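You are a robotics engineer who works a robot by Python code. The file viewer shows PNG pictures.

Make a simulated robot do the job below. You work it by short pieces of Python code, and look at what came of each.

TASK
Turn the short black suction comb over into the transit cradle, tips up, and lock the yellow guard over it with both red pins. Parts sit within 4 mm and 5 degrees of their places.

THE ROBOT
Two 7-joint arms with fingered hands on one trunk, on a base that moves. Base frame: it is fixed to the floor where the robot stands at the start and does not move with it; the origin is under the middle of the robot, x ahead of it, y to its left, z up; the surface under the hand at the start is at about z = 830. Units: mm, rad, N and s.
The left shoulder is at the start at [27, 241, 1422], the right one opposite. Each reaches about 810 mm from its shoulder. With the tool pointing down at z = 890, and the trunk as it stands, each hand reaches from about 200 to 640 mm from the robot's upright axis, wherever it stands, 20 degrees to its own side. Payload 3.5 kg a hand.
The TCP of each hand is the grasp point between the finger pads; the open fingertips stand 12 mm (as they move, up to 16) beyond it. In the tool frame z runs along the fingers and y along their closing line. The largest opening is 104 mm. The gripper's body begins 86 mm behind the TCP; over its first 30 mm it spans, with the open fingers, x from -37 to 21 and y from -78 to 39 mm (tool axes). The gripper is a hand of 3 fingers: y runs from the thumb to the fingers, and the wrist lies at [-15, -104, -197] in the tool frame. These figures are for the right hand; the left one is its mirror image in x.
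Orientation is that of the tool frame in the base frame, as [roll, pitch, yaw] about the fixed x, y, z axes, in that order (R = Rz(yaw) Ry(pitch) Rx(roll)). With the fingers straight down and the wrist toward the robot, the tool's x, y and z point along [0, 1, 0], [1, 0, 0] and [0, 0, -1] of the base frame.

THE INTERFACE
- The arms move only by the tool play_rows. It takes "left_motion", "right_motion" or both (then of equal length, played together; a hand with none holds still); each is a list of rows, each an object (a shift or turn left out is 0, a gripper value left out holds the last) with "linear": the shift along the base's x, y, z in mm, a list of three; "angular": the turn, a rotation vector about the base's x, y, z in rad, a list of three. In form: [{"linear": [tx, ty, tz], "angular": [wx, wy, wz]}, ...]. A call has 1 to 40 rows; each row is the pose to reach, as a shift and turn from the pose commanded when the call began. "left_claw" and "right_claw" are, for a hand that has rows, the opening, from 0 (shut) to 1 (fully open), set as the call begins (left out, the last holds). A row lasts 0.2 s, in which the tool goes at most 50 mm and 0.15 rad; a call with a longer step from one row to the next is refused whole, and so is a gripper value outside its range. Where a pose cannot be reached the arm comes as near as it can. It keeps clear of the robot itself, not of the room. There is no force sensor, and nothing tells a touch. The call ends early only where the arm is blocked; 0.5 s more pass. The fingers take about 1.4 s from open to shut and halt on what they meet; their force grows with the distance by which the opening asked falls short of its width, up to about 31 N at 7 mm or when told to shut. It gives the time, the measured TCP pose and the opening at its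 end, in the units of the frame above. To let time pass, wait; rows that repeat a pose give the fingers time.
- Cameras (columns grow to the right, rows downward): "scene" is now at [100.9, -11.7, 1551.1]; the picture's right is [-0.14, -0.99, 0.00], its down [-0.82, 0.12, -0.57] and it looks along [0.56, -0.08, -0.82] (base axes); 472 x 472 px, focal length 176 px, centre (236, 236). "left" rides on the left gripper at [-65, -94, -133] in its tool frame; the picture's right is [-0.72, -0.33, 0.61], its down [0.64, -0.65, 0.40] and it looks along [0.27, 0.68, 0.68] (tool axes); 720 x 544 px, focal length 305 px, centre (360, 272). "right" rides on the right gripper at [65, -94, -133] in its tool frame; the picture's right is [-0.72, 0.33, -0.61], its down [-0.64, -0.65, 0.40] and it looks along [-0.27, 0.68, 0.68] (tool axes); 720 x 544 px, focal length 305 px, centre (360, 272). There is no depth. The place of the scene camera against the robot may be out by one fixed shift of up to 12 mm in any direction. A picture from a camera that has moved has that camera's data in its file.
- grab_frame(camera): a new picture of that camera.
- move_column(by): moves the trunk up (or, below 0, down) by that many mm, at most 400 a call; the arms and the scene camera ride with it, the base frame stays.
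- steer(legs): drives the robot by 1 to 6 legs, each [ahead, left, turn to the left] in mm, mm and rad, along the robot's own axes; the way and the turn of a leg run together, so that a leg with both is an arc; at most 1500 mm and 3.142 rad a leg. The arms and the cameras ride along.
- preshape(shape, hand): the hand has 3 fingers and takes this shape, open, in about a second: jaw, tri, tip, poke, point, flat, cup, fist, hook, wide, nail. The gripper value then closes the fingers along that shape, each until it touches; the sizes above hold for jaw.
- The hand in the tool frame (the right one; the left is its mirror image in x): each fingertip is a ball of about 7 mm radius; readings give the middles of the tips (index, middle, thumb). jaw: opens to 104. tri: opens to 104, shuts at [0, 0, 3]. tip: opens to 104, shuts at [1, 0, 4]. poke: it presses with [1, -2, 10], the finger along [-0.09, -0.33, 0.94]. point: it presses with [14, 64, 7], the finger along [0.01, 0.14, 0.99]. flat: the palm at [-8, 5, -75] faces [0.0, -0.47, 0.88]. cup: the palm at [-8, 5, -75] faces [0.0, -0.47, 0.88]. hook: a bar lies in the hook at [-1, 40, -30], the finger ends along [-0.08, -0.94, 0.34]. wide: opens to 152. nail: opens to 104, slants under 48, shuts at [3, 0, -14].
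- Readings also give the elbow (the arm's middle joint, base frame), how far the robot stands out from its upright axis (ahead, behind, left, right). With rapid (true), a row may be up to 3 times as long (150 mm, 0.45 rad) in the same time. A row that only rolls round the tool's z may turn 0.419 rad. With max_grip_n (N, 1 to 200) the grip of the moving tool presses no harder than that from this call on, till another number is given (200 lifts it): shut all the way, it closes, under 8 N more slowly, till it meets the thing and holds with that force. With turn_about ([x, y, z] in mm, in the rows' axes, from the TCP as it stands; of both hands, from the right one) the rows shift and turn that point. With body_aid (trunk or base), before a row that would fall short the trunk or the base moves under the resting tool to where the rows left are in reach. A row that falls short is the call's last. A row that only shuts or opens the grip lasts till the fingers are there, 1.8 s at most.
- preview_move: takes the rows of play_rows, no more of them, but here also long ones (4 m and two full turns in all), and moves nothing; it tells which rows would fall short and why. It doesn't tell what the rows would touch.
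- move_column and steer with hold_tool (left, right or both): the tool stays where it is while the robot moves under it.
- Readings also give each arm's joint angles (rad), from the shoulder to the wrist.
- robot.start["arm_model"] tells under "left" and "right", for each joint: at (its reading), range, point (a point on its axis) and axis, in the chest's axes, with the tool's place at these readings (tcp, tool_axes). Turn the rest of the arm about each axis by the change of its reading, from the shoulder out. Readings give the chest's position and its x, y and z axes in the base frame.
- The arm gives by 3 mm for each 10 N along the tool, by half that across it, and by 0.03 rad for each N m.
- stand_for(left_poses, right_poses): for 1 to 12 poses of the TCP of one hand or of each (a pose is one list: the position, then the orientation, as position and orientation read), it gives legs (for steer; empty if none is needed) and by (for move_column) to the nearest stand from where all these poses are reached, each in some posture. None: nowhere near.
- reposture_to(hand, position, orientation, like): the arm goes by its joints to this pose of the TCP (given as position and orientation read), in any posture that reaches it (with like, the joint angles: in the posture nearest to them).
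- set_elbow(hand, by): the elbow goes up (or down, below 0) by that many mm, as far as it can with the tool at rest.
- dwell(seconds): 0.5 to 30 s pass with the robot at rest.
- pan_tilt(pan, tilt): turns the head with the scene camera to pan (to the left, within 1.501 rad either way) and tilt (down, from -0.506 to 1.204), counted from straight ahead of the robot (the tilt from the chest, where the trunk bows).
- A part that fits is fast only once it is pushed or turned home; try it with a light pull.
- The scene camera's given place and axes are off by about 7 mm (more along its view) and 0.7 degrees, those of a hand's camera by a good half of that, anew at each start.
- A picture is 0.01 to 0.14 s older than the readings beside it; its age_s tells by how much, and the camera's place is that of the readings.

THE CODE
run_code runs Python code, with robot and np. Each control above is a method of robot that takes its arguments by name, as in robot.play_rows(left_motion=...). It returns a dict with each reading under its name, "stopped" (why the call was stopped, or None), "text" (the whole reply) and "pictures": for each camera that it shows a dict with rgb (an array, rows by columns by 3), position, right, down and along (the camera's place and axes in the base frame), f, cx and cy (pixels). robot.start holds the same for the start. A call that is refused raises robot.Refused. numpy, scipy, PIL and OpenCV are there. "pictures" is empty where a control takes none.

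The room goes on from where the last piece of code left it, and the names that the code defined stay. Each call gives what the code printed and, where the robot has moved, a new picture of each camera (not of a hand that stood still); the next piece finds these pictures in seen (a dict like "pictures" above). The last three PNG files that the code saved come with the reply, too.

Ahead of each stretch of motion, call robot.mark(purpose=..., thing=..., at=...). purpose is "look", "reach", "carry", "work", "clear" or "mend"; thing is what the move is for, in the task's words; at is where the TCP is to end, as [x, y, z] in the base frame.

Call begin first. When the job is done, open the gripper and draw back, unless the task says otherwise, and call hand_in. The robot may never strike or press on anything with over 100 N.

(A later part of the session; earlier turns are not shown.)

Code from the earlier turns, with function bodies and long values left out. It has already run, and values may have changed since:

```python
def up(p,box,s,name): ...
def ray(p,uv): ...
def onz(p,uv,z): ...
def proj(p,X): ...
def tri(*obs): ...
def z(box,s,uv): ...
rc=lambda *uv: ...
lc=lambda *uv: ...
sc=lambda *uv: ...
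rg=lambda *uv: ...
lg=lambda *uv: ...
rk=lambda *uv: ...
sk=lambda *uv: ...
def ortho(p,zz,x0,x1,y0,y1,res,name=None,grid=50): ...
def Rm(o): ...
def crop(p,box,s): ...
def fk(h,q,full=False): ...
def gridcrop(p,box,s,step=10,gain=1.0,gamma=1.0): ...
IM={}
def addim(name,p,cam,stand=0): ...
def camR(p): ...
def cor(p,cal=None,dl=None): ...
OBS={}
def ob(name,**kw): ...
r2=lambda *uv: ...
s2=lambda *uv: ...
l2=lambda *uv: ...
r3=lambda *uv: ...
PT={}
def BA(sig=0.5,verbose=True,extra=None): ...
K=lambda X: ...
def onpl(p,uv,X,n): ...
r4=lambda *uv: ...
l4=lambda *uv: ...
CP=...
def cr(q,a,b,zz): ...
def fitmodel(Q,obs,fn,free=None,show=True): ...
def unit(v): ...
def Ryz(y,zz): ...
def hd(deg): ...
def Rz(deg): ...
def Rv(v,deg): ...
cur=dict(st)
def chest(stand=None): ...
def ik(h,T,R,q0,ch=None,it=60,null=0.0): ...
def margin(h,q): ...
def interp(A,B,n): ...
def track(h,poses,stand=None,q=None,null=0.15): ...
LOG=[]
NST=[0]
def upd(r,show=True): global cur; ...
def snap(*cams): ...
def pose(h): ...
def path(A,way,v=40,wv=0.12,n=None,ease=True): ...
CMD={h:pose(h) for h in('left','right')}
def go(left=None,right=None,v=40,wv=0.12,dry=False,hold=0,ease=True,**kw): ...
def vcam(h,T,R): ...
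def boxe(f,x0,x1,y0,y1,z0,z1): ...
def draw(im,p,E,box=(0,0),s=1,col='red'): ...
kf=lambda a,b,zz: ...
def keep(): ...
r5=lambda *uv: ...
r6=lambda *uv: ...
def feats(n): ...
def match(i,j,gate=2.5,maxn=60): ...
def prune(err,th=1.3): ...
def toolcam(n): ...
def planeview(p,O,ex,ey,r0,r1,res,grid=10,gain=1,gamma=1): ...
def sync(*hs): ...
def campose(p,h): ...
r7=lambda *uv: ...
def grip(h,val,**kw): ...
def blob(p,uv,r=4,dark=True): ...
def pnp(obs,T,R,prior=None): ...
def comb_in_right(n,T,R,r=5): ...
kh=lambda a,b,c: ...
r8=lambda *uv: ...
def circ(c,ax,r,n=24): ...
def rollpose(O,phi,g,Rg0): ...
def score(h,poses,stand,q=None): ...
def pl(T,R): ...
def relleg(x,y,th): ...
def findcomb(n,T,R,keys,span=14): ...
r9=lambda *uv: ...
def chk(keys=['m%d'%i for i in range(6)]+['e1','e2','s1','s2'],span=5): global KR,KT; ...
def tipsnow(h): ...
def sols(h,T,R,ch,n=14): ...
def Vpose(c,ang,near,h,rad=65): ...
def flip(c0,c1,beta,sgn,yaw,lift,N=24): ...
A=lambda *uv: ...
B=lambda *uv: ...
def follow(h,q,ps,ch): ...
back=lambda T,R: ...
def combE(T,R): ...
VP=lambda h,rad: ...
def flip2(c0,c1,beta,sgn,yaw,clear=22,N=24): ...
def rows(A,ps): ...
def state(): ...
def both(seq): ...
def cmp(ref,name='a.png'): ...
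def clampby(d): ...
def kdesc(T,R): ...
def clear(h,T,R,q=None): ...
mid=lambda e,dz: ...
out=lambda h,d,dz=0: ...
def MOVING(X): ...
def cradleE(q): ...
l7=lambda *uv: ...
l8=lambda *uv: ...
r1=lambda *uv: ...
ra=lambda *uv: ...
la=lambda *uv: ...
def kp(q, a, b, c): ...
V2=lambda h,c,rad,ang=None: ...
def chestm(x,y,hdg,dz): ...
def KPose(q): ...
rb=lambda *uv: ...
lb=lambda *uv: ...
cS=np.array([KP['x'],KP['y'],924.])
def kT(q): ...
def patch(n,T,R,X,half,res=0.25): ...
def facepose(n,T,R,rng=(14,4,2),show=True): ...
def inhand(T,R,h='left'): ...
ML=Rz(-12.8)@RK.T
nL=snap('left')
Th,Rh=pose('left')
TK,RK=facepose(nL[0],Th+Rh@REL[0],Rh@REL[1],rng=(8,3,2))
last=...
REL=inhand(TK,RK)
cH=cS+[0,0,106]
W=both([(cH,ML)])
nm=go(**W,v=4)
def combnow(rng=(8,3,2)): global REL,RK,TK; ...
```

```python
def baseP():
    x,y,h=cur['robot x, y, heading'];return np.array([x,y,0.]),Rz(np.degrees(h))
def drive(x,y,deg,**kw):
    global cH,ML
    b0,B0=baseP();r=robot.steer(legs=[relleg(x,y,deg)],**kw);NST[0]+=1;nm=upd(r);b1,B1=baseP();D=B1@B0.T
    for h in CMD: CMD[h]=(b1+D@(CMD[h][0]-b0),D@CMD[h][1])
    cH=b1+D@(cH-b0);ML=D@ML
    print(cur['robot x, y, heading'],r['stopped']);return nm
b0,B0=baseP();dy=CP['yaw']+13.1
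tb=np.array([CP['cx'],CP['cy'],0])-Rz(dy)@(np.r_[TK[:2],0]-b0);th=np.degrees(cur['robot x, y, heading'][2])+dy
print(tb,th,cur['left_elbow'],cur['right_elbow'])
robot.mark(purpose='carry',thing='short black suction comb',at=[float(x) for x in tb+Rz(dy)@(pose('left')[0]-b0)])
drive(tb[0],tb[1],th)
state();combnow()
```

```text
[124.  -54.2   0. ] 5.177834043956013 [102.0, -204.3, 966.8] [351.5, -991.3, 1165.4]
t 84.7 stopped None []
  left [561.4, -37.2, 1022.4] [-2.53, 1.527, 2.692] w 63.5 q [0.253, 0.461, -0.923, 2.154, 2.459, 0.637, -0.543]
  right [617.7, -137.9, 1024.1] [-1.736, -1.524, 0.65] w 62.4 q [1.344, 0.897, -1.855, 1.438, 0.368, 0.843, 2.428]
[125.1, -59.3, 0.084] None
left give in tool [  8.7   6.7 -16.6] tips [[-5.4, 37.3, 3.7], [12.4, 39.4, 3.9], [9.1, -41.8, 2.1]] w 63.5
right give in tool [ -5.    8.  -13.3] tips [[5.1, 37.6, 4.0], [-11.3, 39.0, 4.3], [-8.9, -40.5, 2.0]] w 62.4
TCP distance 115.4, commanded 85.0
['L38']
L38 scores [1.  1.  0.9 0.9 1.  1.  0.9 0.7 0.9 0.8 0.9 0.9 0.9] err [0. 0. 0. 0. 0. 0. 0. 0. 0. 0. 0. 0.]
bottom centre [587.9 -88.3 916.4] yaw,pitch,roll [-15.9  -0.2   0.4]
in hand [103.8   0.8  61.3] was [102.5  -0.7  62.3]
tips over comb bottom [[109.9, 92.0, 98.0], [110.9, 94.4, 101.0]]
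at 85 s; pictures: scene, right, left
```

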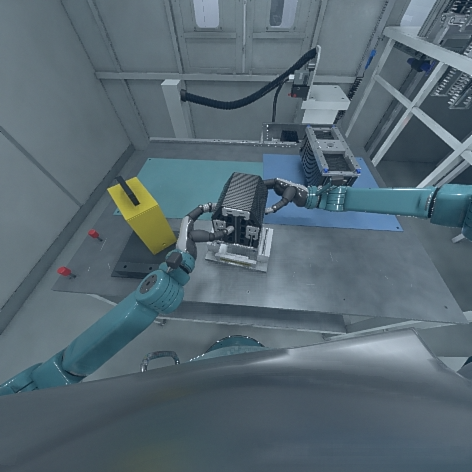

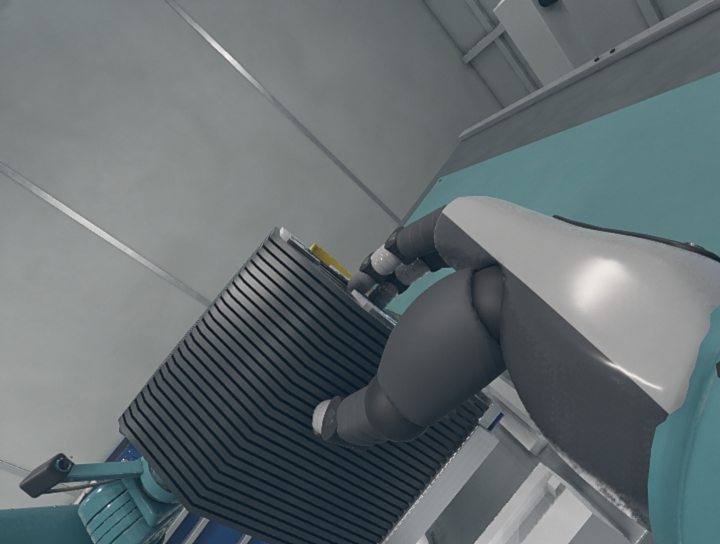

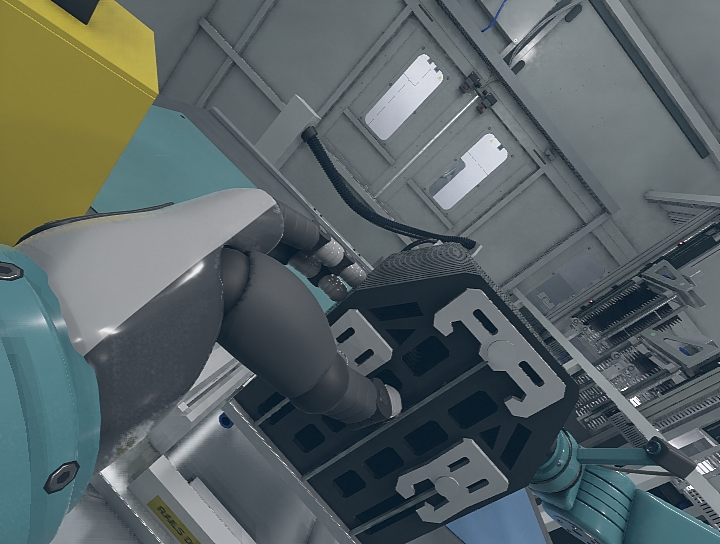

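```python
nR=snap('right')[0];nS=snap('scene')[0]
box=(60,340,400,544);s=4
im=gridcrop(IM['L38'],box,s,20,1.6,.8);im.save('a0.png')
draw(im,cor('L38'),cradleE(CP),np.array(box[:2]),s);draw(im,cor('L38'),combE(TK,RK@np.diag([-1,1,-1])),np.array(box[:2]),s,'lime').save('a.png')
box=(360,380,640,544);s=5
im=gridcrop(IM[nR],box,s,20,1.3,.8)
draw(im,cor(nR),cradleE(CP),np.array(box[:2]),s);draw(im,cor(nR),combE(TK,RK@np.diag([-1,1,-1])),np.array(box[:2]),s,'lime').save('b.png')
```

```text
['R39']
['S27']
at 85 s; pictures: a0.png, a.png, b.png
```

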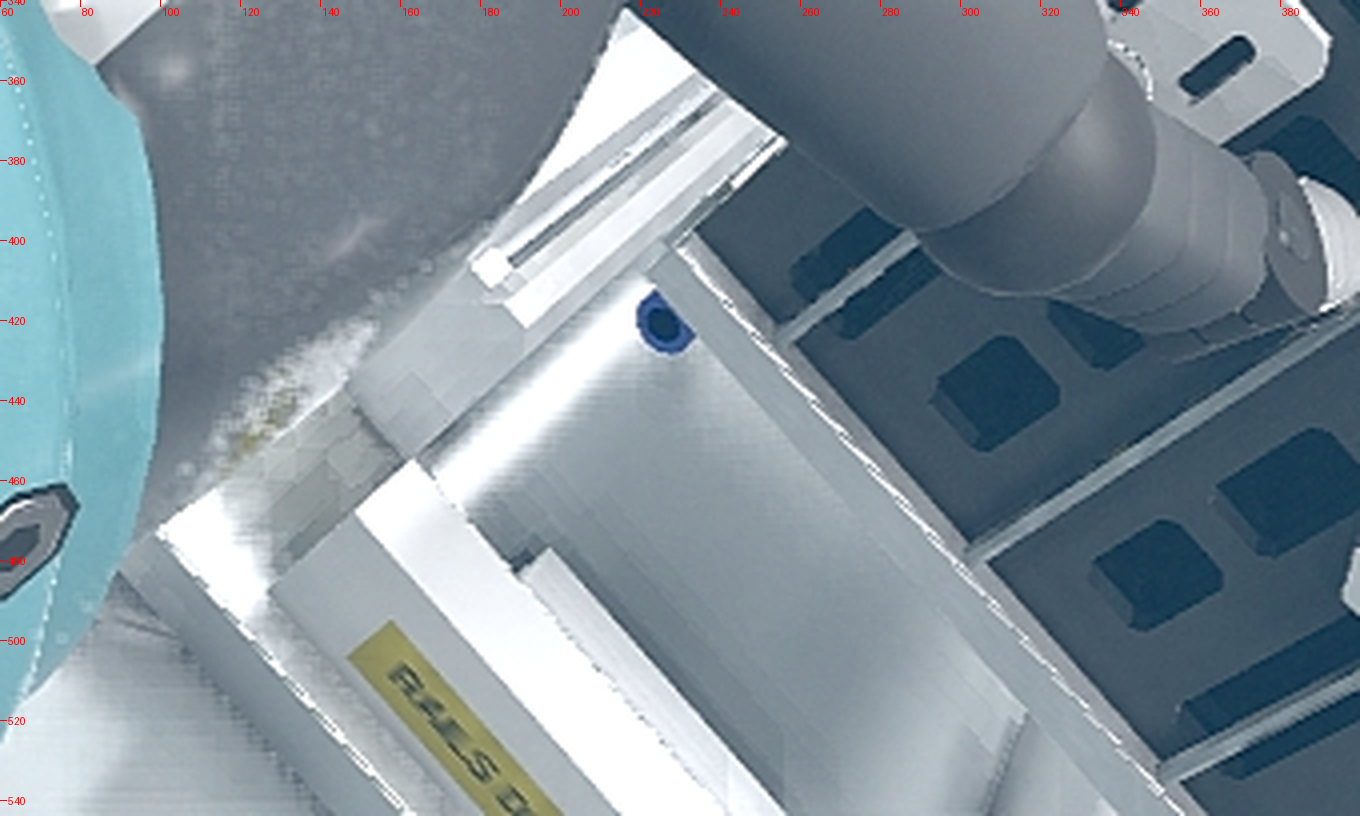

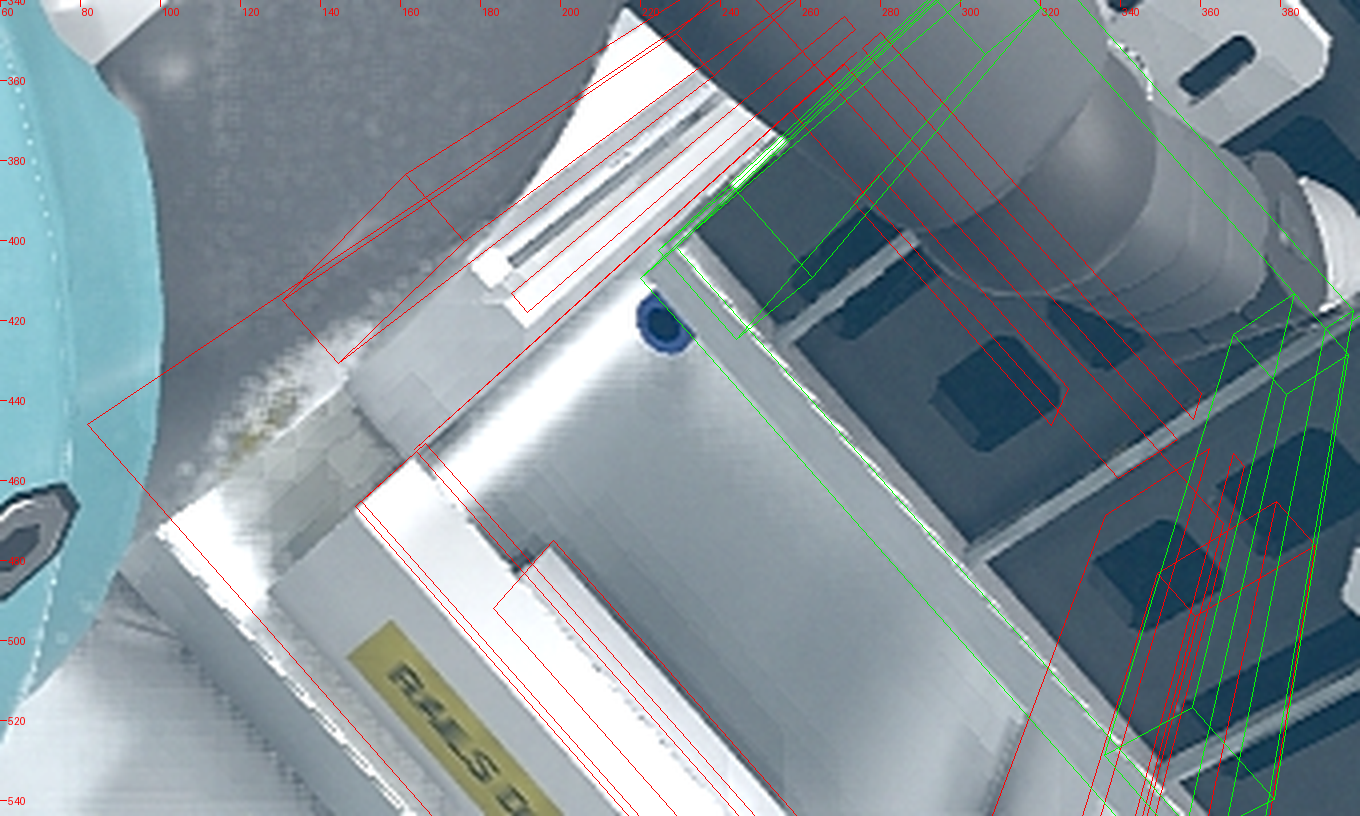

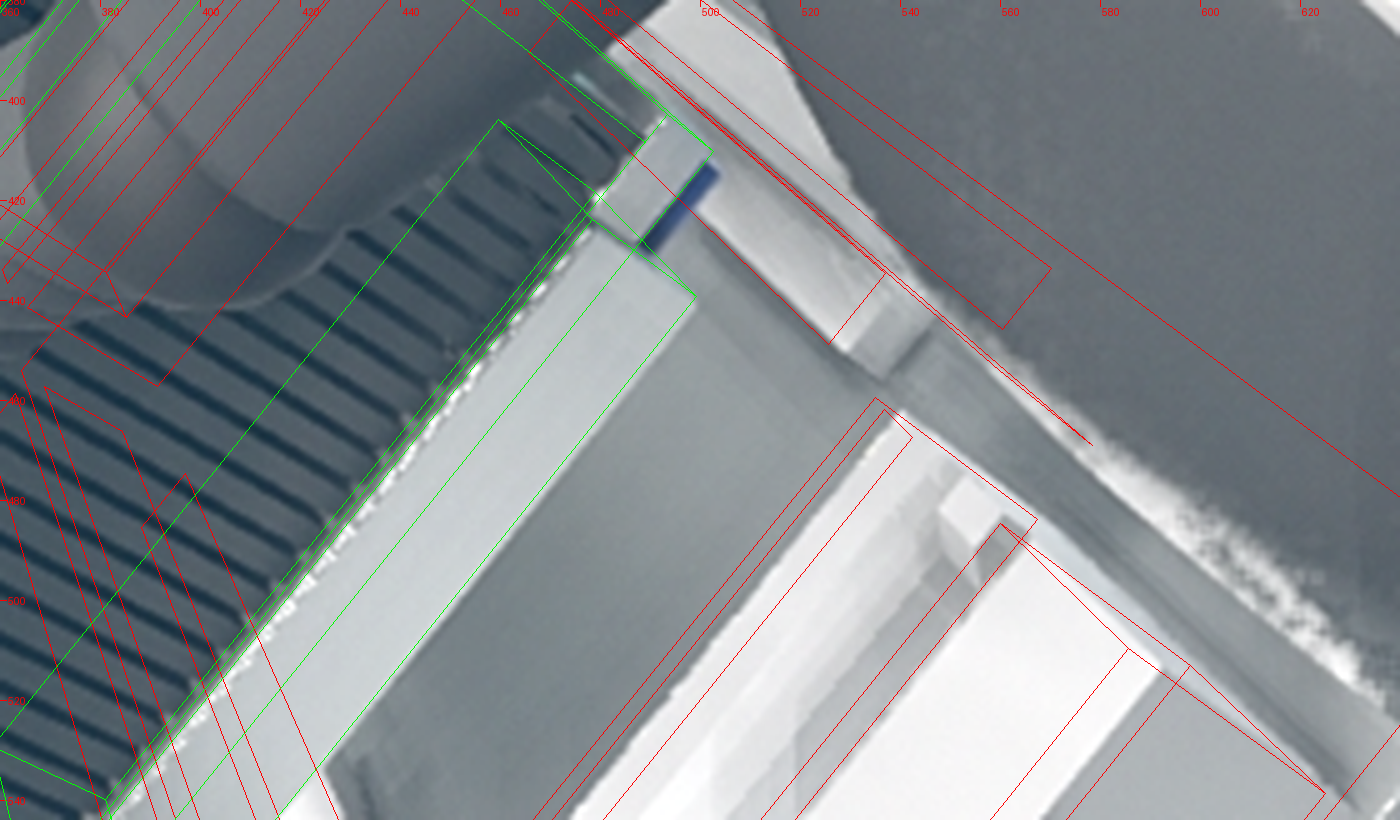

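```python
gridcrop(IM['R39'],(480,400,640,544),8,10,1.2,1.0).save('a.png')
gridcrop(IM['L38'],(90,360,260,520),7,10,1.0,1.3).save('b.png')
gridcrop(IM['S27'],(180,150,310,290),8,10,1.3,.8).save('c.png')
```

```text
at 85 s; pictures: a.png, b.png, c.png
```

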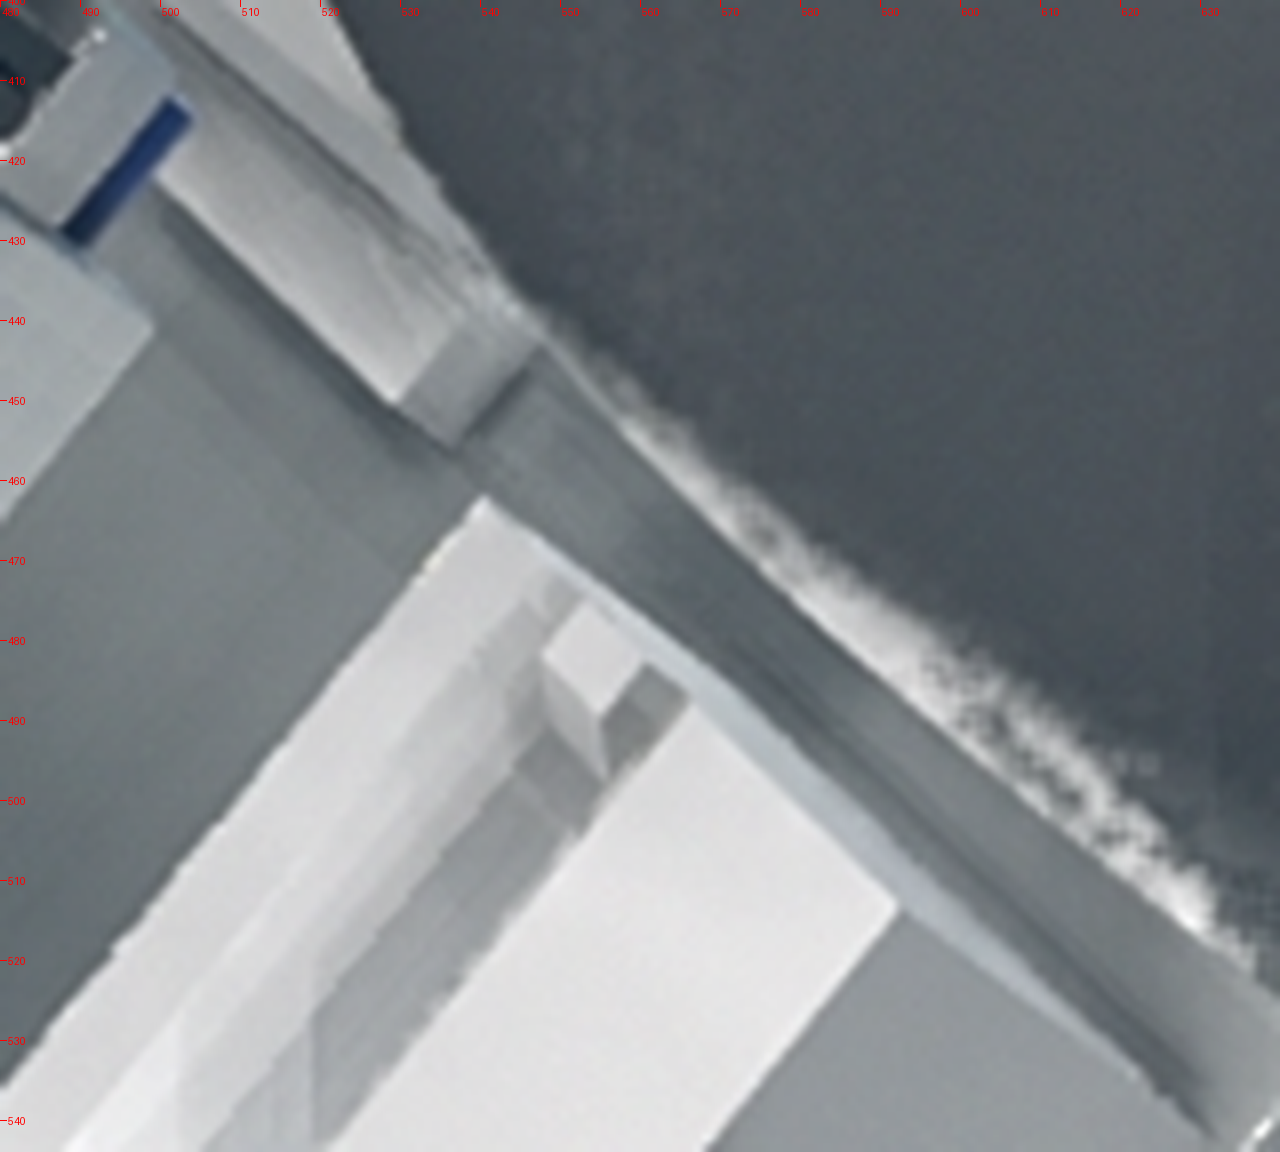

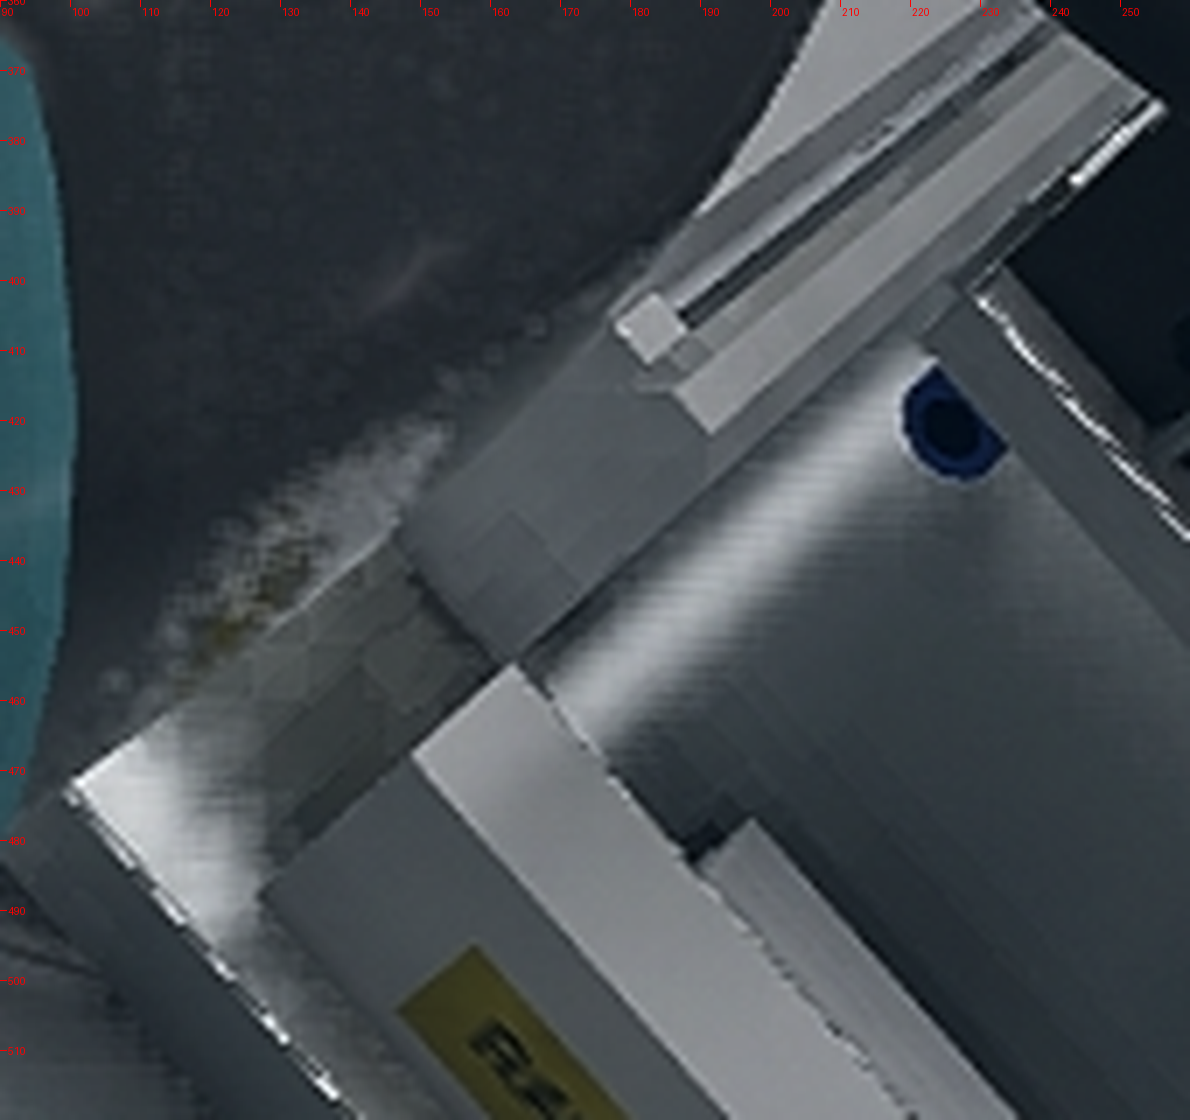

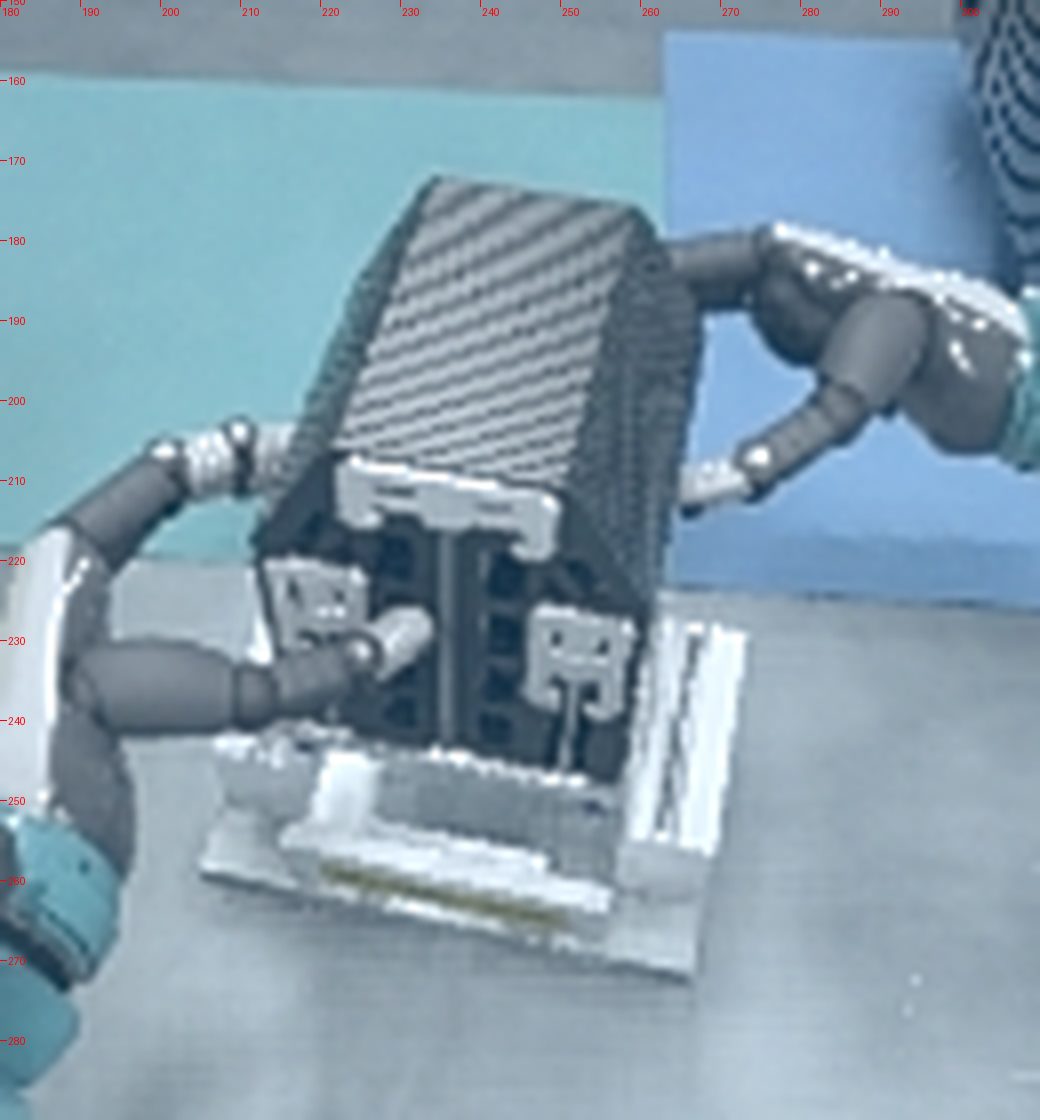

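```python
rb=lambda uv:z((480,400),8,uv);lb=lambda uv:z((90,360),7,uv)
CO2=[('R39',rb((396,402)),'p0,-pl,zp+dz'),('R39',rb((455,448)),'p0,-pl,z0+dz'),('R39',rb((483,497)),'sa,-(bi+ch),zs+dz'),('R39',rb((902,908)),'sa,-bo,zs+dz'),('R39',rb((692,703)),'sa,-bo2,zs+dz'),('R39',rb((1213,1137)),'sa,-bo,z0+dz'),
('L38',lb((711,433)),'-sa,bi+ch,zs+dz'),('L38',lb((676,390)),'-sa,bi2,zs+dz'),('L38',lb((513,662)),'-(ai+ch),fb,zf+dz'),('L38',lb((411,752)),'-ao,fb,zf+dz'),('L38',lb((258,890)),'-ao,fb,z0+dz'),('L38',lb((752,818)),'-p0,pl,zp+dz')]
C2=dict(CP,dz=0.);fitmodel(C2,CO2,cr,['cx','cy','yaw','dz'])
for cam in('L38','R39'):
    C3=dict(CP,dz=0.);fitmodel(C3,[o for o in CO2 if o[0]==cam],cr,['cx','cy','yaw','dz'],show=False);print(cam,[round(C3[k],1) for k in('cx','cy','yaw','dz')])
C4=dict(C2);fitmodel(C4,CO2,cr,['cx','cy','yaw','dz','bo','bo2','sa','ao'])
print(Rz(-C2['yaw'])@(TK-[C2['cx'],C2['cy'],0]))
```

```text
{'cx': 588.7, 'cy': -89.7, 'yaw': -16.2, 'z0': 848.7, 'pa': 84.2, 'pb': 101.9, 'sa': 53.8, 'bi': 66.0, 'bo': 100.7, 'zs': 890.8, 'ch': 4.3, 'bs': 80.2, 'stop': 51.0, 'fb': 65.5, 'ai': 65.6, 'ao': 79.6, 'zf': 875.8, 'pl': 37.9, 'p0': 51.8, 'p1': 65.1, 'zp': 856.7, 'bi2': 74.4, 'bo2': 86.0, 'zh': 869.1, 'ha': 0.7, 'dz': -3.9}
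rms 1.31 [('R39', 'sa,-(bi+ch),zs+dz', np.float64(3.6)), ('R39', 'p0,-pl,zp+dz', np.float64(1.4)), ('L38', '-ao,fb,z0+dz', np.float64(1.4)), ('L38', '-sa,bi+ch,zs+dz', np.float64(1.4)), ('L38', '-ao,fb,zf+dz', np.float64(0.8)), ('R39', 'sa,-bo,z0+dz', np.float64(0.5))]
L38 [np.float64(586.8), np.float64(-89.0), np.float64(-16.3), np.float64(-0.9)]
R39 [np.float64(588.6), np.float64(-91.3), np.float64(-16.3), np.float64(-0.6)]
{'cx': 588.6, 'cy': -89.4, 'yaw': -16.1, 'z0': 848.7, 'pa': 84.2, 'pb': 101.9, 'sa': 53.8, 'bi': 66.0, 'bo': 101.6, 'zs': 890.8, 'ch': 4.3, 'bs': 80.2, 'stop': 51.0, 'fb': 65.5, 'ai': 65.6, 'ao': 80.2, 'zf': 875.8, 'pl': 37.9, 'p0': 51.8, 'p1': 65.1, 'zp': 856.7, 'bi2': 74.4, 'bo2': 87.0, 'zh': 869.1, 'ha': 0.7, 'dz': -3.1}
rms 0.92 [('R39', 'sa,-(bi+ch),zs+dz', np.float64(1.8)), ('R39', 'p0,-pl,z0+dz', np.float64(1.8)), ('L38', '-sa,bi+ch,zs+dz', np.float64(1.7)), ('L38', '-ao,fb,zf+dz', np.float64(0.5)), ('L38', '-ao,fb,z0+dz', np.float64(0.3)), ('R39', 'p0,-pl,zp+dz', np.float64(0.3))]
[ -1.2   1.1 916.4]
at 85 s; pictures: none, as the robot has not moved
```

```python
aC=Rz(-16.2)@np.array([1.,0,0]);bC=Rz(-16.2)@np.array([0,1.,0])
ML=Rz(-0.25)@Rv(aC,-0.3)@ML
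c1=cH-1.2*bC+0.2*aC+[0,0,-16];cH=c1+[0,0,-30]
W=both([(c1,ML),(cH,ML)])
robot.mark(purpose='carry',thing='short black suction comb',at=[float(x) for x in pose('left')[0]+[0,0,-75]])
nm=go(**W,v=11)
state();n=combnow()
print(Rz(16.2)@(TK-[586.8,-89.0,0]))
nR=snap('right')[0]
box=(120,340,400,544);s=5
im=gridcrop(IM[n],box,s,20,1.4,.8)
draw(im,cor(n),cradleE(dict(CP,cx=586.8,cy=-89.0)),np.array(box[:2]),s);draw(im,cor(n),combE(TK,RK@np.diag([-1,1,-1])),np.array(box[:2]),s,'lime').save('a.png')
box=(360,360,640,544);s=5
im=gridcrop(IM[nR],box,s,20,1.3,.8)
draw(im,cor(nR),cradleE(dict(CP,cx=588.6,cy=-91.3)),np.array(box[:2]),s);draw(im,cor(nR),combE(TK,RK@np.diag([-1,1,-1])),np.array(box[:2]),s,'lime').save('b.png')
```

```text
t 86.1 stopped None []
  left [560.6, -37.8, 975.6] [-2.45, 1.52, 2.768] w 63.9 q [0.159, 0.415, -0.876, 2.014, 2.281, 0.489, -0.421]
  right [615.1, -138.1, 977.8] [-1.818, -1.518, 0.723] w 63.3 q [1.241, 0.831, -1.841, 1.312, 0.379, 0.901, 2.361]
  left off [-3.4 18.4 -8.9] mrad [24.7 10.7 11. ]
  right off [10.8 -7.1 -5.7] mrad [-29.9   2.7 -17.8]
left give in tool [  9.4   6.2 -17.4] tips [[-5.4, 37.3, 3.7], [12.4, 39.4, 3.9], [9.1, -41.8, 2.1]] w 63.9
right give in tool [ -5.5   6.6 -11.2] tips [[5.1, 37.6, 4.0], [-11.3, 39.0, 4.3], [-10.8, -41.0, 2.4]] w 63.3
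TCP distance 114.2, commanded 85.0
['L39']
L39 scores [1.  0.9 0.8 0.9 1.  1.  0.9 0.7 0.9 0.8 0.9 0.9 0.9] err [0. 0. 0. 0. 0. 0. 0. 0. 0. 0. 0. 0.]
bottom centre [588.2 -88.7 869.5] yaw,pitch,roll [-16.3  -0.2   0. ]
in hand [103.8   2.9  62. ] was [103.8   0.8  61.3]
tips over comb bottom [[110.2, 92.3, 98.6], [111.2, 94.8, 99.6]]
[  1.2   0.7 869.5]
['R40']
at 86 s; pictures: scene, right, left, a.png, b.png
```

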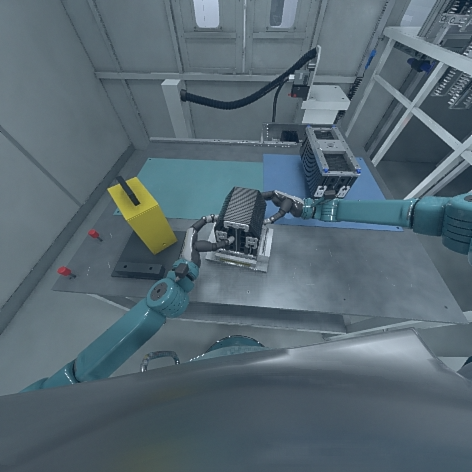

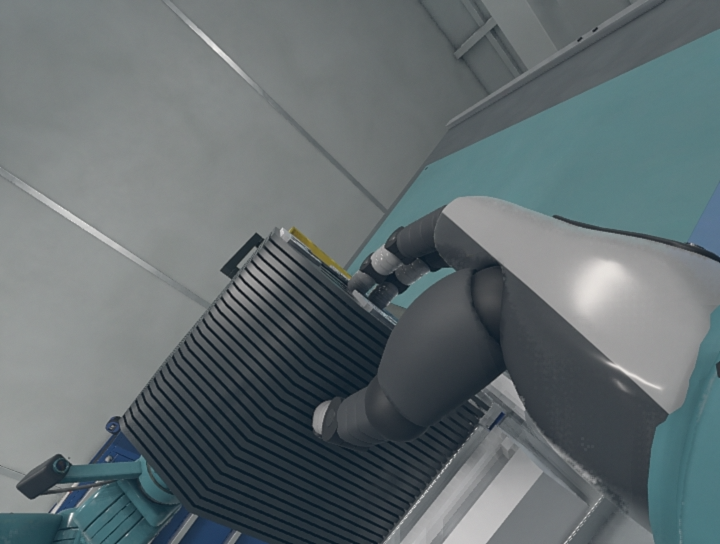

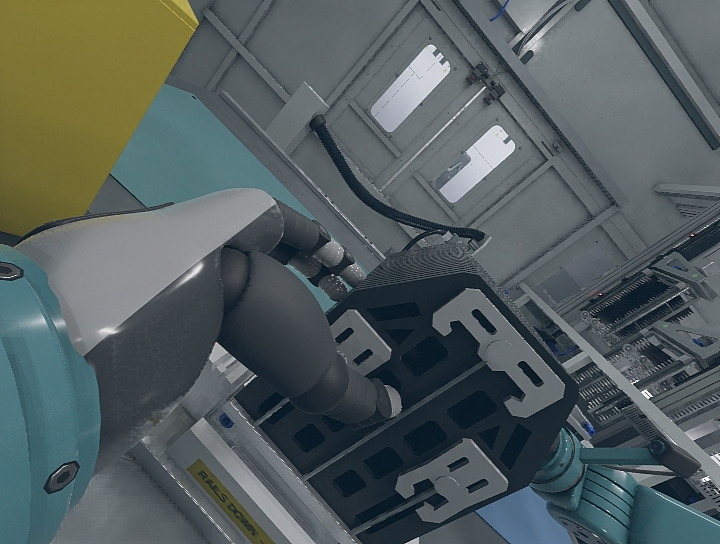

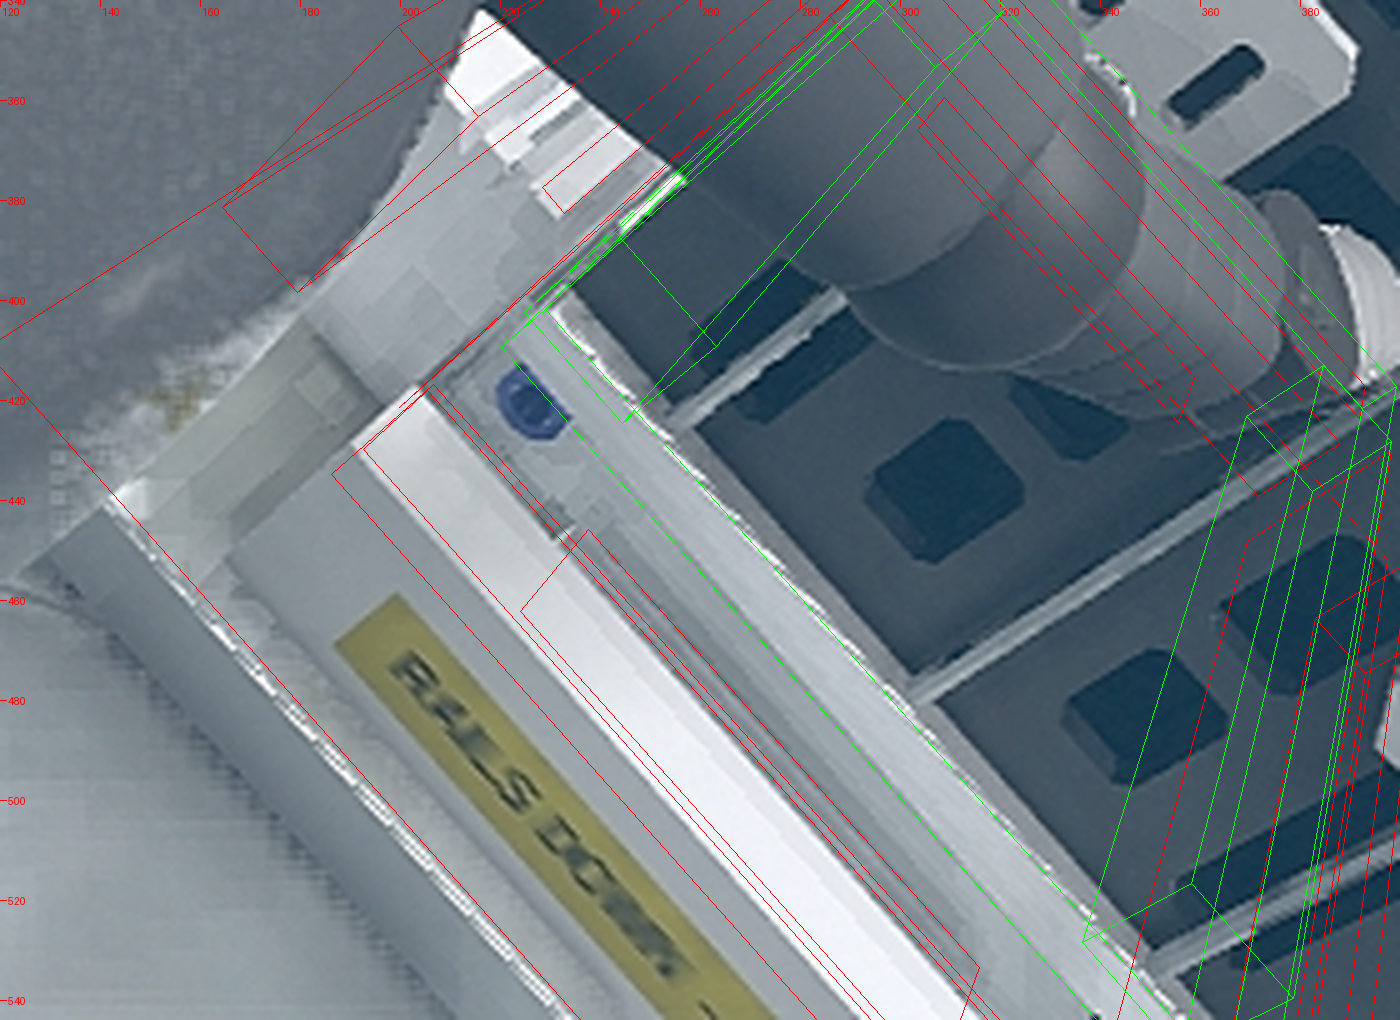

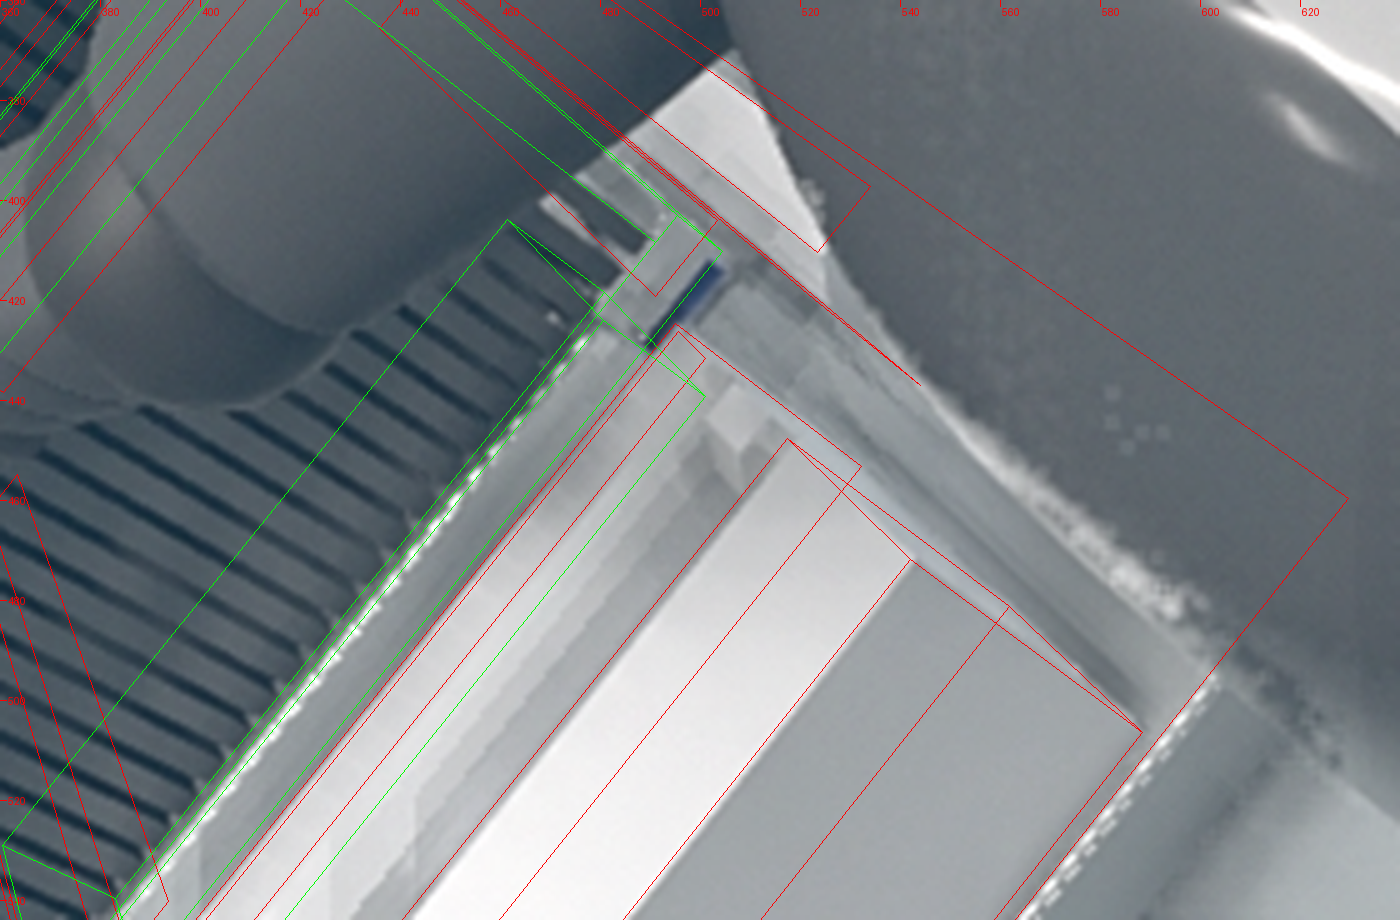

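```python
cH=cH-0.5*aC+[0,0,-35]
W=both([(cH,ML)])
nm=go(**W,v=7)
state();n=combnow()
print(Rz(16.2)@(TK-[586.8,-89.0,0]))
```

```text
t 88.0 stopped None []
  left [561.8, -36.8, 946.7] [-2.391, 1.54, 2.827] w 64.0 q [0.07, 0.339, -0.784, 1.899, 2.065, 0.337, -0.279]
  right [615.7, -139.2, 949.7] [-1.664, -1.532, 0.574] w 63.2 q [1.164, 0.759, -1.824, 1.171, 0.386, 0.986, 2.323]
  left off [-1.7 19.2 -2.8] mrad [15.6 -7.3 11.2]
  right off [11.9 -8.3  1.2] mrad [-15.8  -4.1 -13. ]
left give in tool [  3.1   7.9 -17.6] tips [[-6.1, 37.8, 4.0], [9.6, 38.8, 3.8], [5.9, -41.5, 2.1]] w 64.0
right give in tool [  1.4   6.6 -12.9] tips [[6.4, 36.5, 4.9], [-10.0, 40.4, 4.5], [-8.0, -42.3, 2.4]] w 63.2
TCP distance 115.8, commanded 85.0
['L40']
L40 scores [1.  1.  0.9 0.9 1.  1.  1.  0.7 0.8 0.8 0.9 0.9 0.9] err [0.  0.  0.  0.  0.  0.  0.  0.3 0.5 0.  0.  0. ]
bottom centre [587.6 -86.6 844.7] yaw,pitch,roll [-15.9   0.3   0.2]
in hand [100.8   0.6  58.4] was [103.8   2.9  62. ]
tips over comb bottom [[107.0, 91.3, 96.6], [110.4, 93.9, 98.9]]
[  0.1   2.5 844.7]
at 88 s; pictures: scene, right, left
```

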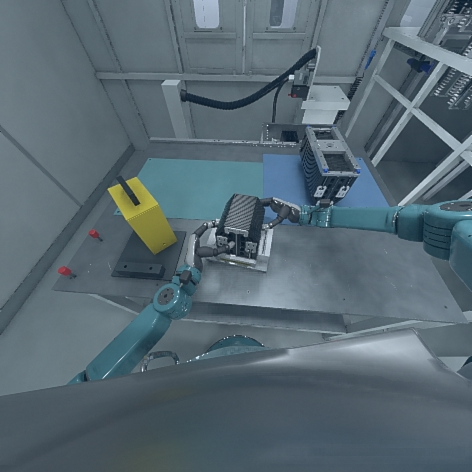

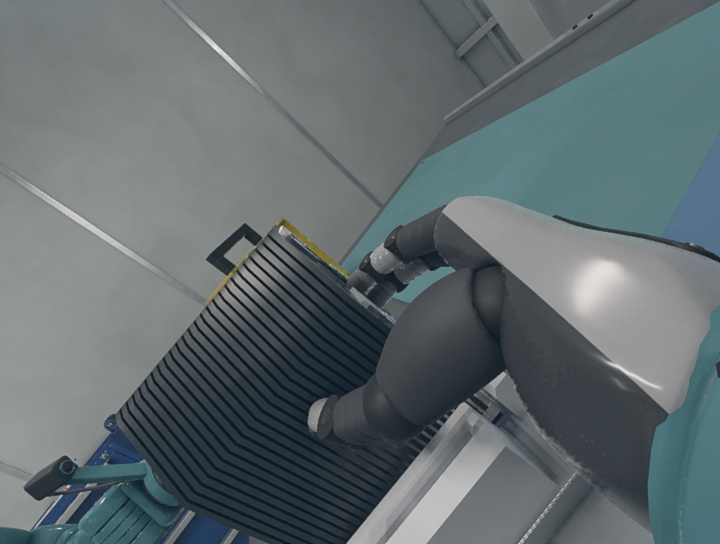

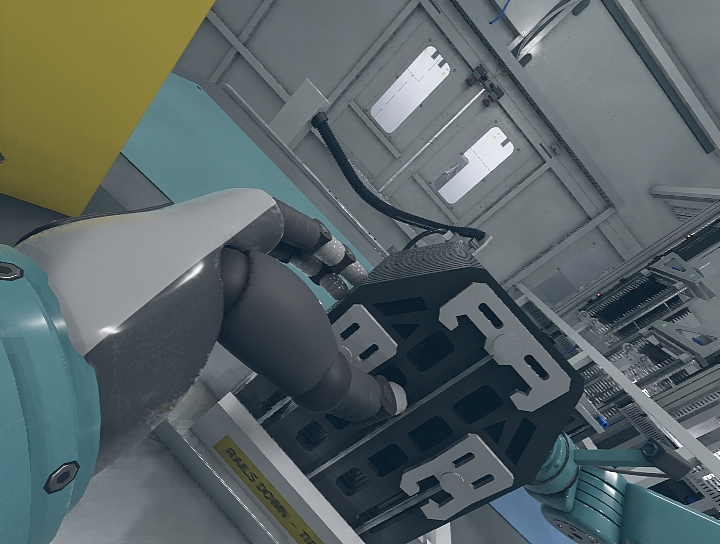

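```python
keep()
nS=snap('scene')[0];nR=snap('right')[0]
print({k:np.round(v,1).tolist() for k,v in PT.items() if not k.startswith('f_')})
print({k:{n:np.round(u,1).tolist() for n,u in v.items()} for k,v in OBS.items() if k[:2] in('g_','h_') or 'pin' in k})
for n,p in IM.items():
    if p['cam']=='scene': print(n,p['position'].round(0),end='; ')
gridcrop(IM[nS],(40,160,200,300),8,10,1.3,.8).save('a.png')
gridcrop(IM[nR],(190,200,370,320),7,10,1.5,.8).save('b.png')
gridcrop(IM['L40'],(0,0,240,240),4,20,1.5,.8).save('c.png')
```

```text
['S29']
['R42']
{'disc': [708.6, -134.6, 836.1], 'g_TNL': [566.8, 211.2, 1019.8], 'g_TNR': [620.9, 139.7, 1019.4], 'g_TFR': [752.6, 238.5, 1013.6], 'g_TFL': [685.7, 304.1, 1024.3], 'g_BNL': [560.8, 207.1, 840.5], 'g_BNR': [616.1, 136.2, 837.7], 'g_hole': [589.1, 172.2, 860.8], 'tray1': [468.7, 133.8, 837.6], 'tray2': [655.8, 110.5, 837.3], 'tray3': [492.9, 328.5, 839.9], 'bhole1': [496.1, 191.6, 873.2], 'bhole2': [504.0, 269.2, 880.3], 'thole': [459.3, 181.1, 830.1], 'h_fl': [617.1, 202.2, 1018.0], 'h_fr': [626.1, 190.2, 1017.8], 'h_tl': [619.8, 203.4, 1056.6], 'h_tr': [627.5, 191.4, 1057.1], 'matdot1': [768.3, 399.5, 838.2], 'matdot2': [1143.6, 355.8, 830.0], 'matc1': [759.7, 416.7, 834.0], 'bmat_c': [1162.9, -248.2, 830.1], 'bmat_j': [1073.5, -232.5, 836.2], 'bmat_f': [685.3, -185.5, 833.0], 'rail1': [1263.2, -144.1, 848.5], 'rail2': [1266.2, -167.6, 845.3], 'rail3': [1251.3, -238.3, 848.6], 'rail4': [1248.3, -258.7, 848.5], 'bmat_dot': [636.1, -690.2, 830.8], 'bmat_c2': [618.9, -702.8, 830.4], 'k_s1': [481.7, -608.1, 999.7], 'k_s2': [500.8, -638.0, 999.7], 'k_s3': [471.0, -656.6, 1000.0], 'k_s4': [451.9, -626.8, 1000.2], 'k_m1': [505.0, -576.2, 1000.3], 'k_m6': [539.3, -629.8, 1000.7], 'k_b1': [491.5, -553.9, 995.6], 'k_b2': [553.8, -651.6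, 997.5], 'k_e1': [480.9, -561.8, 989.4], 'k_e2': [445.6, -584.4, 989.5], 'k_p1': [483.4, -551.7, 898.4], 'k_p2': [471.7, -560.1, 897.9], 'k_sh': [495.9, -547.7, 877.6], 'k_root': [494.0, -544.2, 980.1], 'k_e5': [506.9, -679.6, 990.2], 'k_mc1': [503.5, -556.8, 999.1], 'k_mc2': [487.7, -566.5, 1000.2], 'k_mc3': [557.2, -641.0, 998.7], 'k_barc': [493.8, -545.2, 987.3], 'k_plc': [491.9, -575.4, 999.8], 'k_plc2': [536.0, -643.4, 999.5], 'k_mc4': [540.6, -650.1, 999.4], 'c_-pa,pb,z0': [535.8, 32.4, 846.4], 'c_-pa,-pb,z0': [479.0, -163.7, 846.5], 'c_-sa,bo,zs': [563.9, 22.9, 891.3], 'c_sa,bo,zs': [668.2, -6.7, 890.1], 'c_-sa,-bo,zs': [508.0, -170.6, 891.3], 'c_sa,-bo,zs': [611.2, -200.0, 891.8], 'c_-sa,bi,zs-ch': [555.0, -10.5, 884.7], 'c_-sa,-bi,zs-ch': [518.9, -136.6, 885.4], 'c_sa,-bi,zs-ch': [623.0, -168.2, 883.5], 'c_-ao,fb,zf': [529.7, -3.4, 875.4], 'c_-ao,-fb,zf': [492.8, -129.7, 877.0], 'c_ao,fb,zf': [682.8, -47.6, 876.1], 'c_ao,-fb,zf': [645.8, -173.5, 876.5], 'c_ai,-fb,zf-ch': [631.6, -167.8, 873.1], 'c_p0,pl,zp': [648.0, -67.1, 855.7], 'c_p1,pl,zp': [660.3, -70.3, 857.4], 'c_p0,-pl,zp': [628.0, -140.2, 855.9], 'c_p1,-pl,zp': [639.7, -142.9, 857.8], 'c_-p0,pl,zp': [549.0, -38.0, 855.5], 'c_-p0,-pl,zp': [526.7, -111.2, 858.6], 'c_-stop,bs,zs': [561.1, 2.8, 891.1], 'c_-stop,-bs,zs': [517.0, -151.5, 890.8], 'c_stop,-bs,zs': [614.7, -179.8, 891.0], 'c_-sa,bo2,zs': [561.2, 8.9, 888.6], 'c_sa,-bo2,zs': [615.0, -185.9, 891.6], 'c_-sa,bi2,zs': [557.0, -2.1, 890.9], 'c_sa,-bi2,zs': [618.6, -175.0, 891.1], 'c_-sa,-bo2,zs': [512.5, -156.0, 891.0]}
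{'g_TNL': {'R0': [85.8, 58.7], 'L0': [425.5, 299.0], 'S0': [163.3, 222.4]}, 'g_TNR': {'R0': [187.1, 101.1], 'L0': [450.0, 231.2], 'S0': [180.7, 208.2]}, 'g_TFR': {'R0': [191.6, 22.2], 'L0': [359.2, 228.8], 'S0': [160.7, 191.3]}, 'g_TFL': {'L0': [338.0, 279.5], 'S0': [142.2, 201.1]}, 'g_BNL': {'R0': [84.2, 175.8], 'L0': [482.8, 339.8], 'S0': [176.7, 246.2]}, 'g_BNR': {'R0': [160.9, 193.8], 'L0': [499.0, 287.2], 'S0': [191.8, 235.6]}, 'g_hole': {'R0': [126.2, 176.0], 'L0': [486.0, 308.2]}, 'h_fl': {'R0': [135.6, 58.7], 'L0': [412.8, 266.8]}, 'h_fr': {'R0': [151.8, 66.0], 'L0': [417.0, 256.5]}, 'h_tl': {'R0': [140.2, 25.1], 'L0': [394.8, 251.5]}, 'h_tr': {'R0': [156.9, 33.3], 'L0': [399.8, 241.5]}}
S0 [ 101.  -12. 1551.]; S1 [ 202.  -42. 1551.]; S2 [ 201.  -41. 1551.]; S3 [ 201.  -41. 1551.]; S4 [ 200.  -41. 1551.]; S5 [ 201.  -42. 1551.]; S6 [ 201.  -41. 1551.]; S7 [ 127. -374. 1482.]; S8 [ 127. -374. 1480.]; S9 [ 126. -374. 1480.]; S10 [ 127. -374. 1480.]; S11 [ 127. -374. 1481.]; S12 [ 162. -586. 1372.]; S13 [ 163. -586. 1371.]; S14 [ 162. -586. 1372.]; S15 [ 162. -586. 1372.]; S16 [ 164. -587. 1371.]; S17 [ 164. -587. 1371.]; S18 [ 164. -587. 1371.]; S19 [ 164. -587. 1371.]; S20 [ 164. -587. 1371.]; S21 [ 163. -586. 1372.]; S22 [ 162. -586. 1371.]; S23 [ 177. -564. 1370.]; S24 [ 177. -564. 1370.]; S25 [ 178. -564. 1370.]; S26 [ 178. -564. 1370.]; S27 [ 265.  -57. 1370.]; S28 [ 265.  -56. 1370.]; S29 [ 265.  -56. 1370.];
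at 88 s; pictures: a.png, b.png, c.png
```

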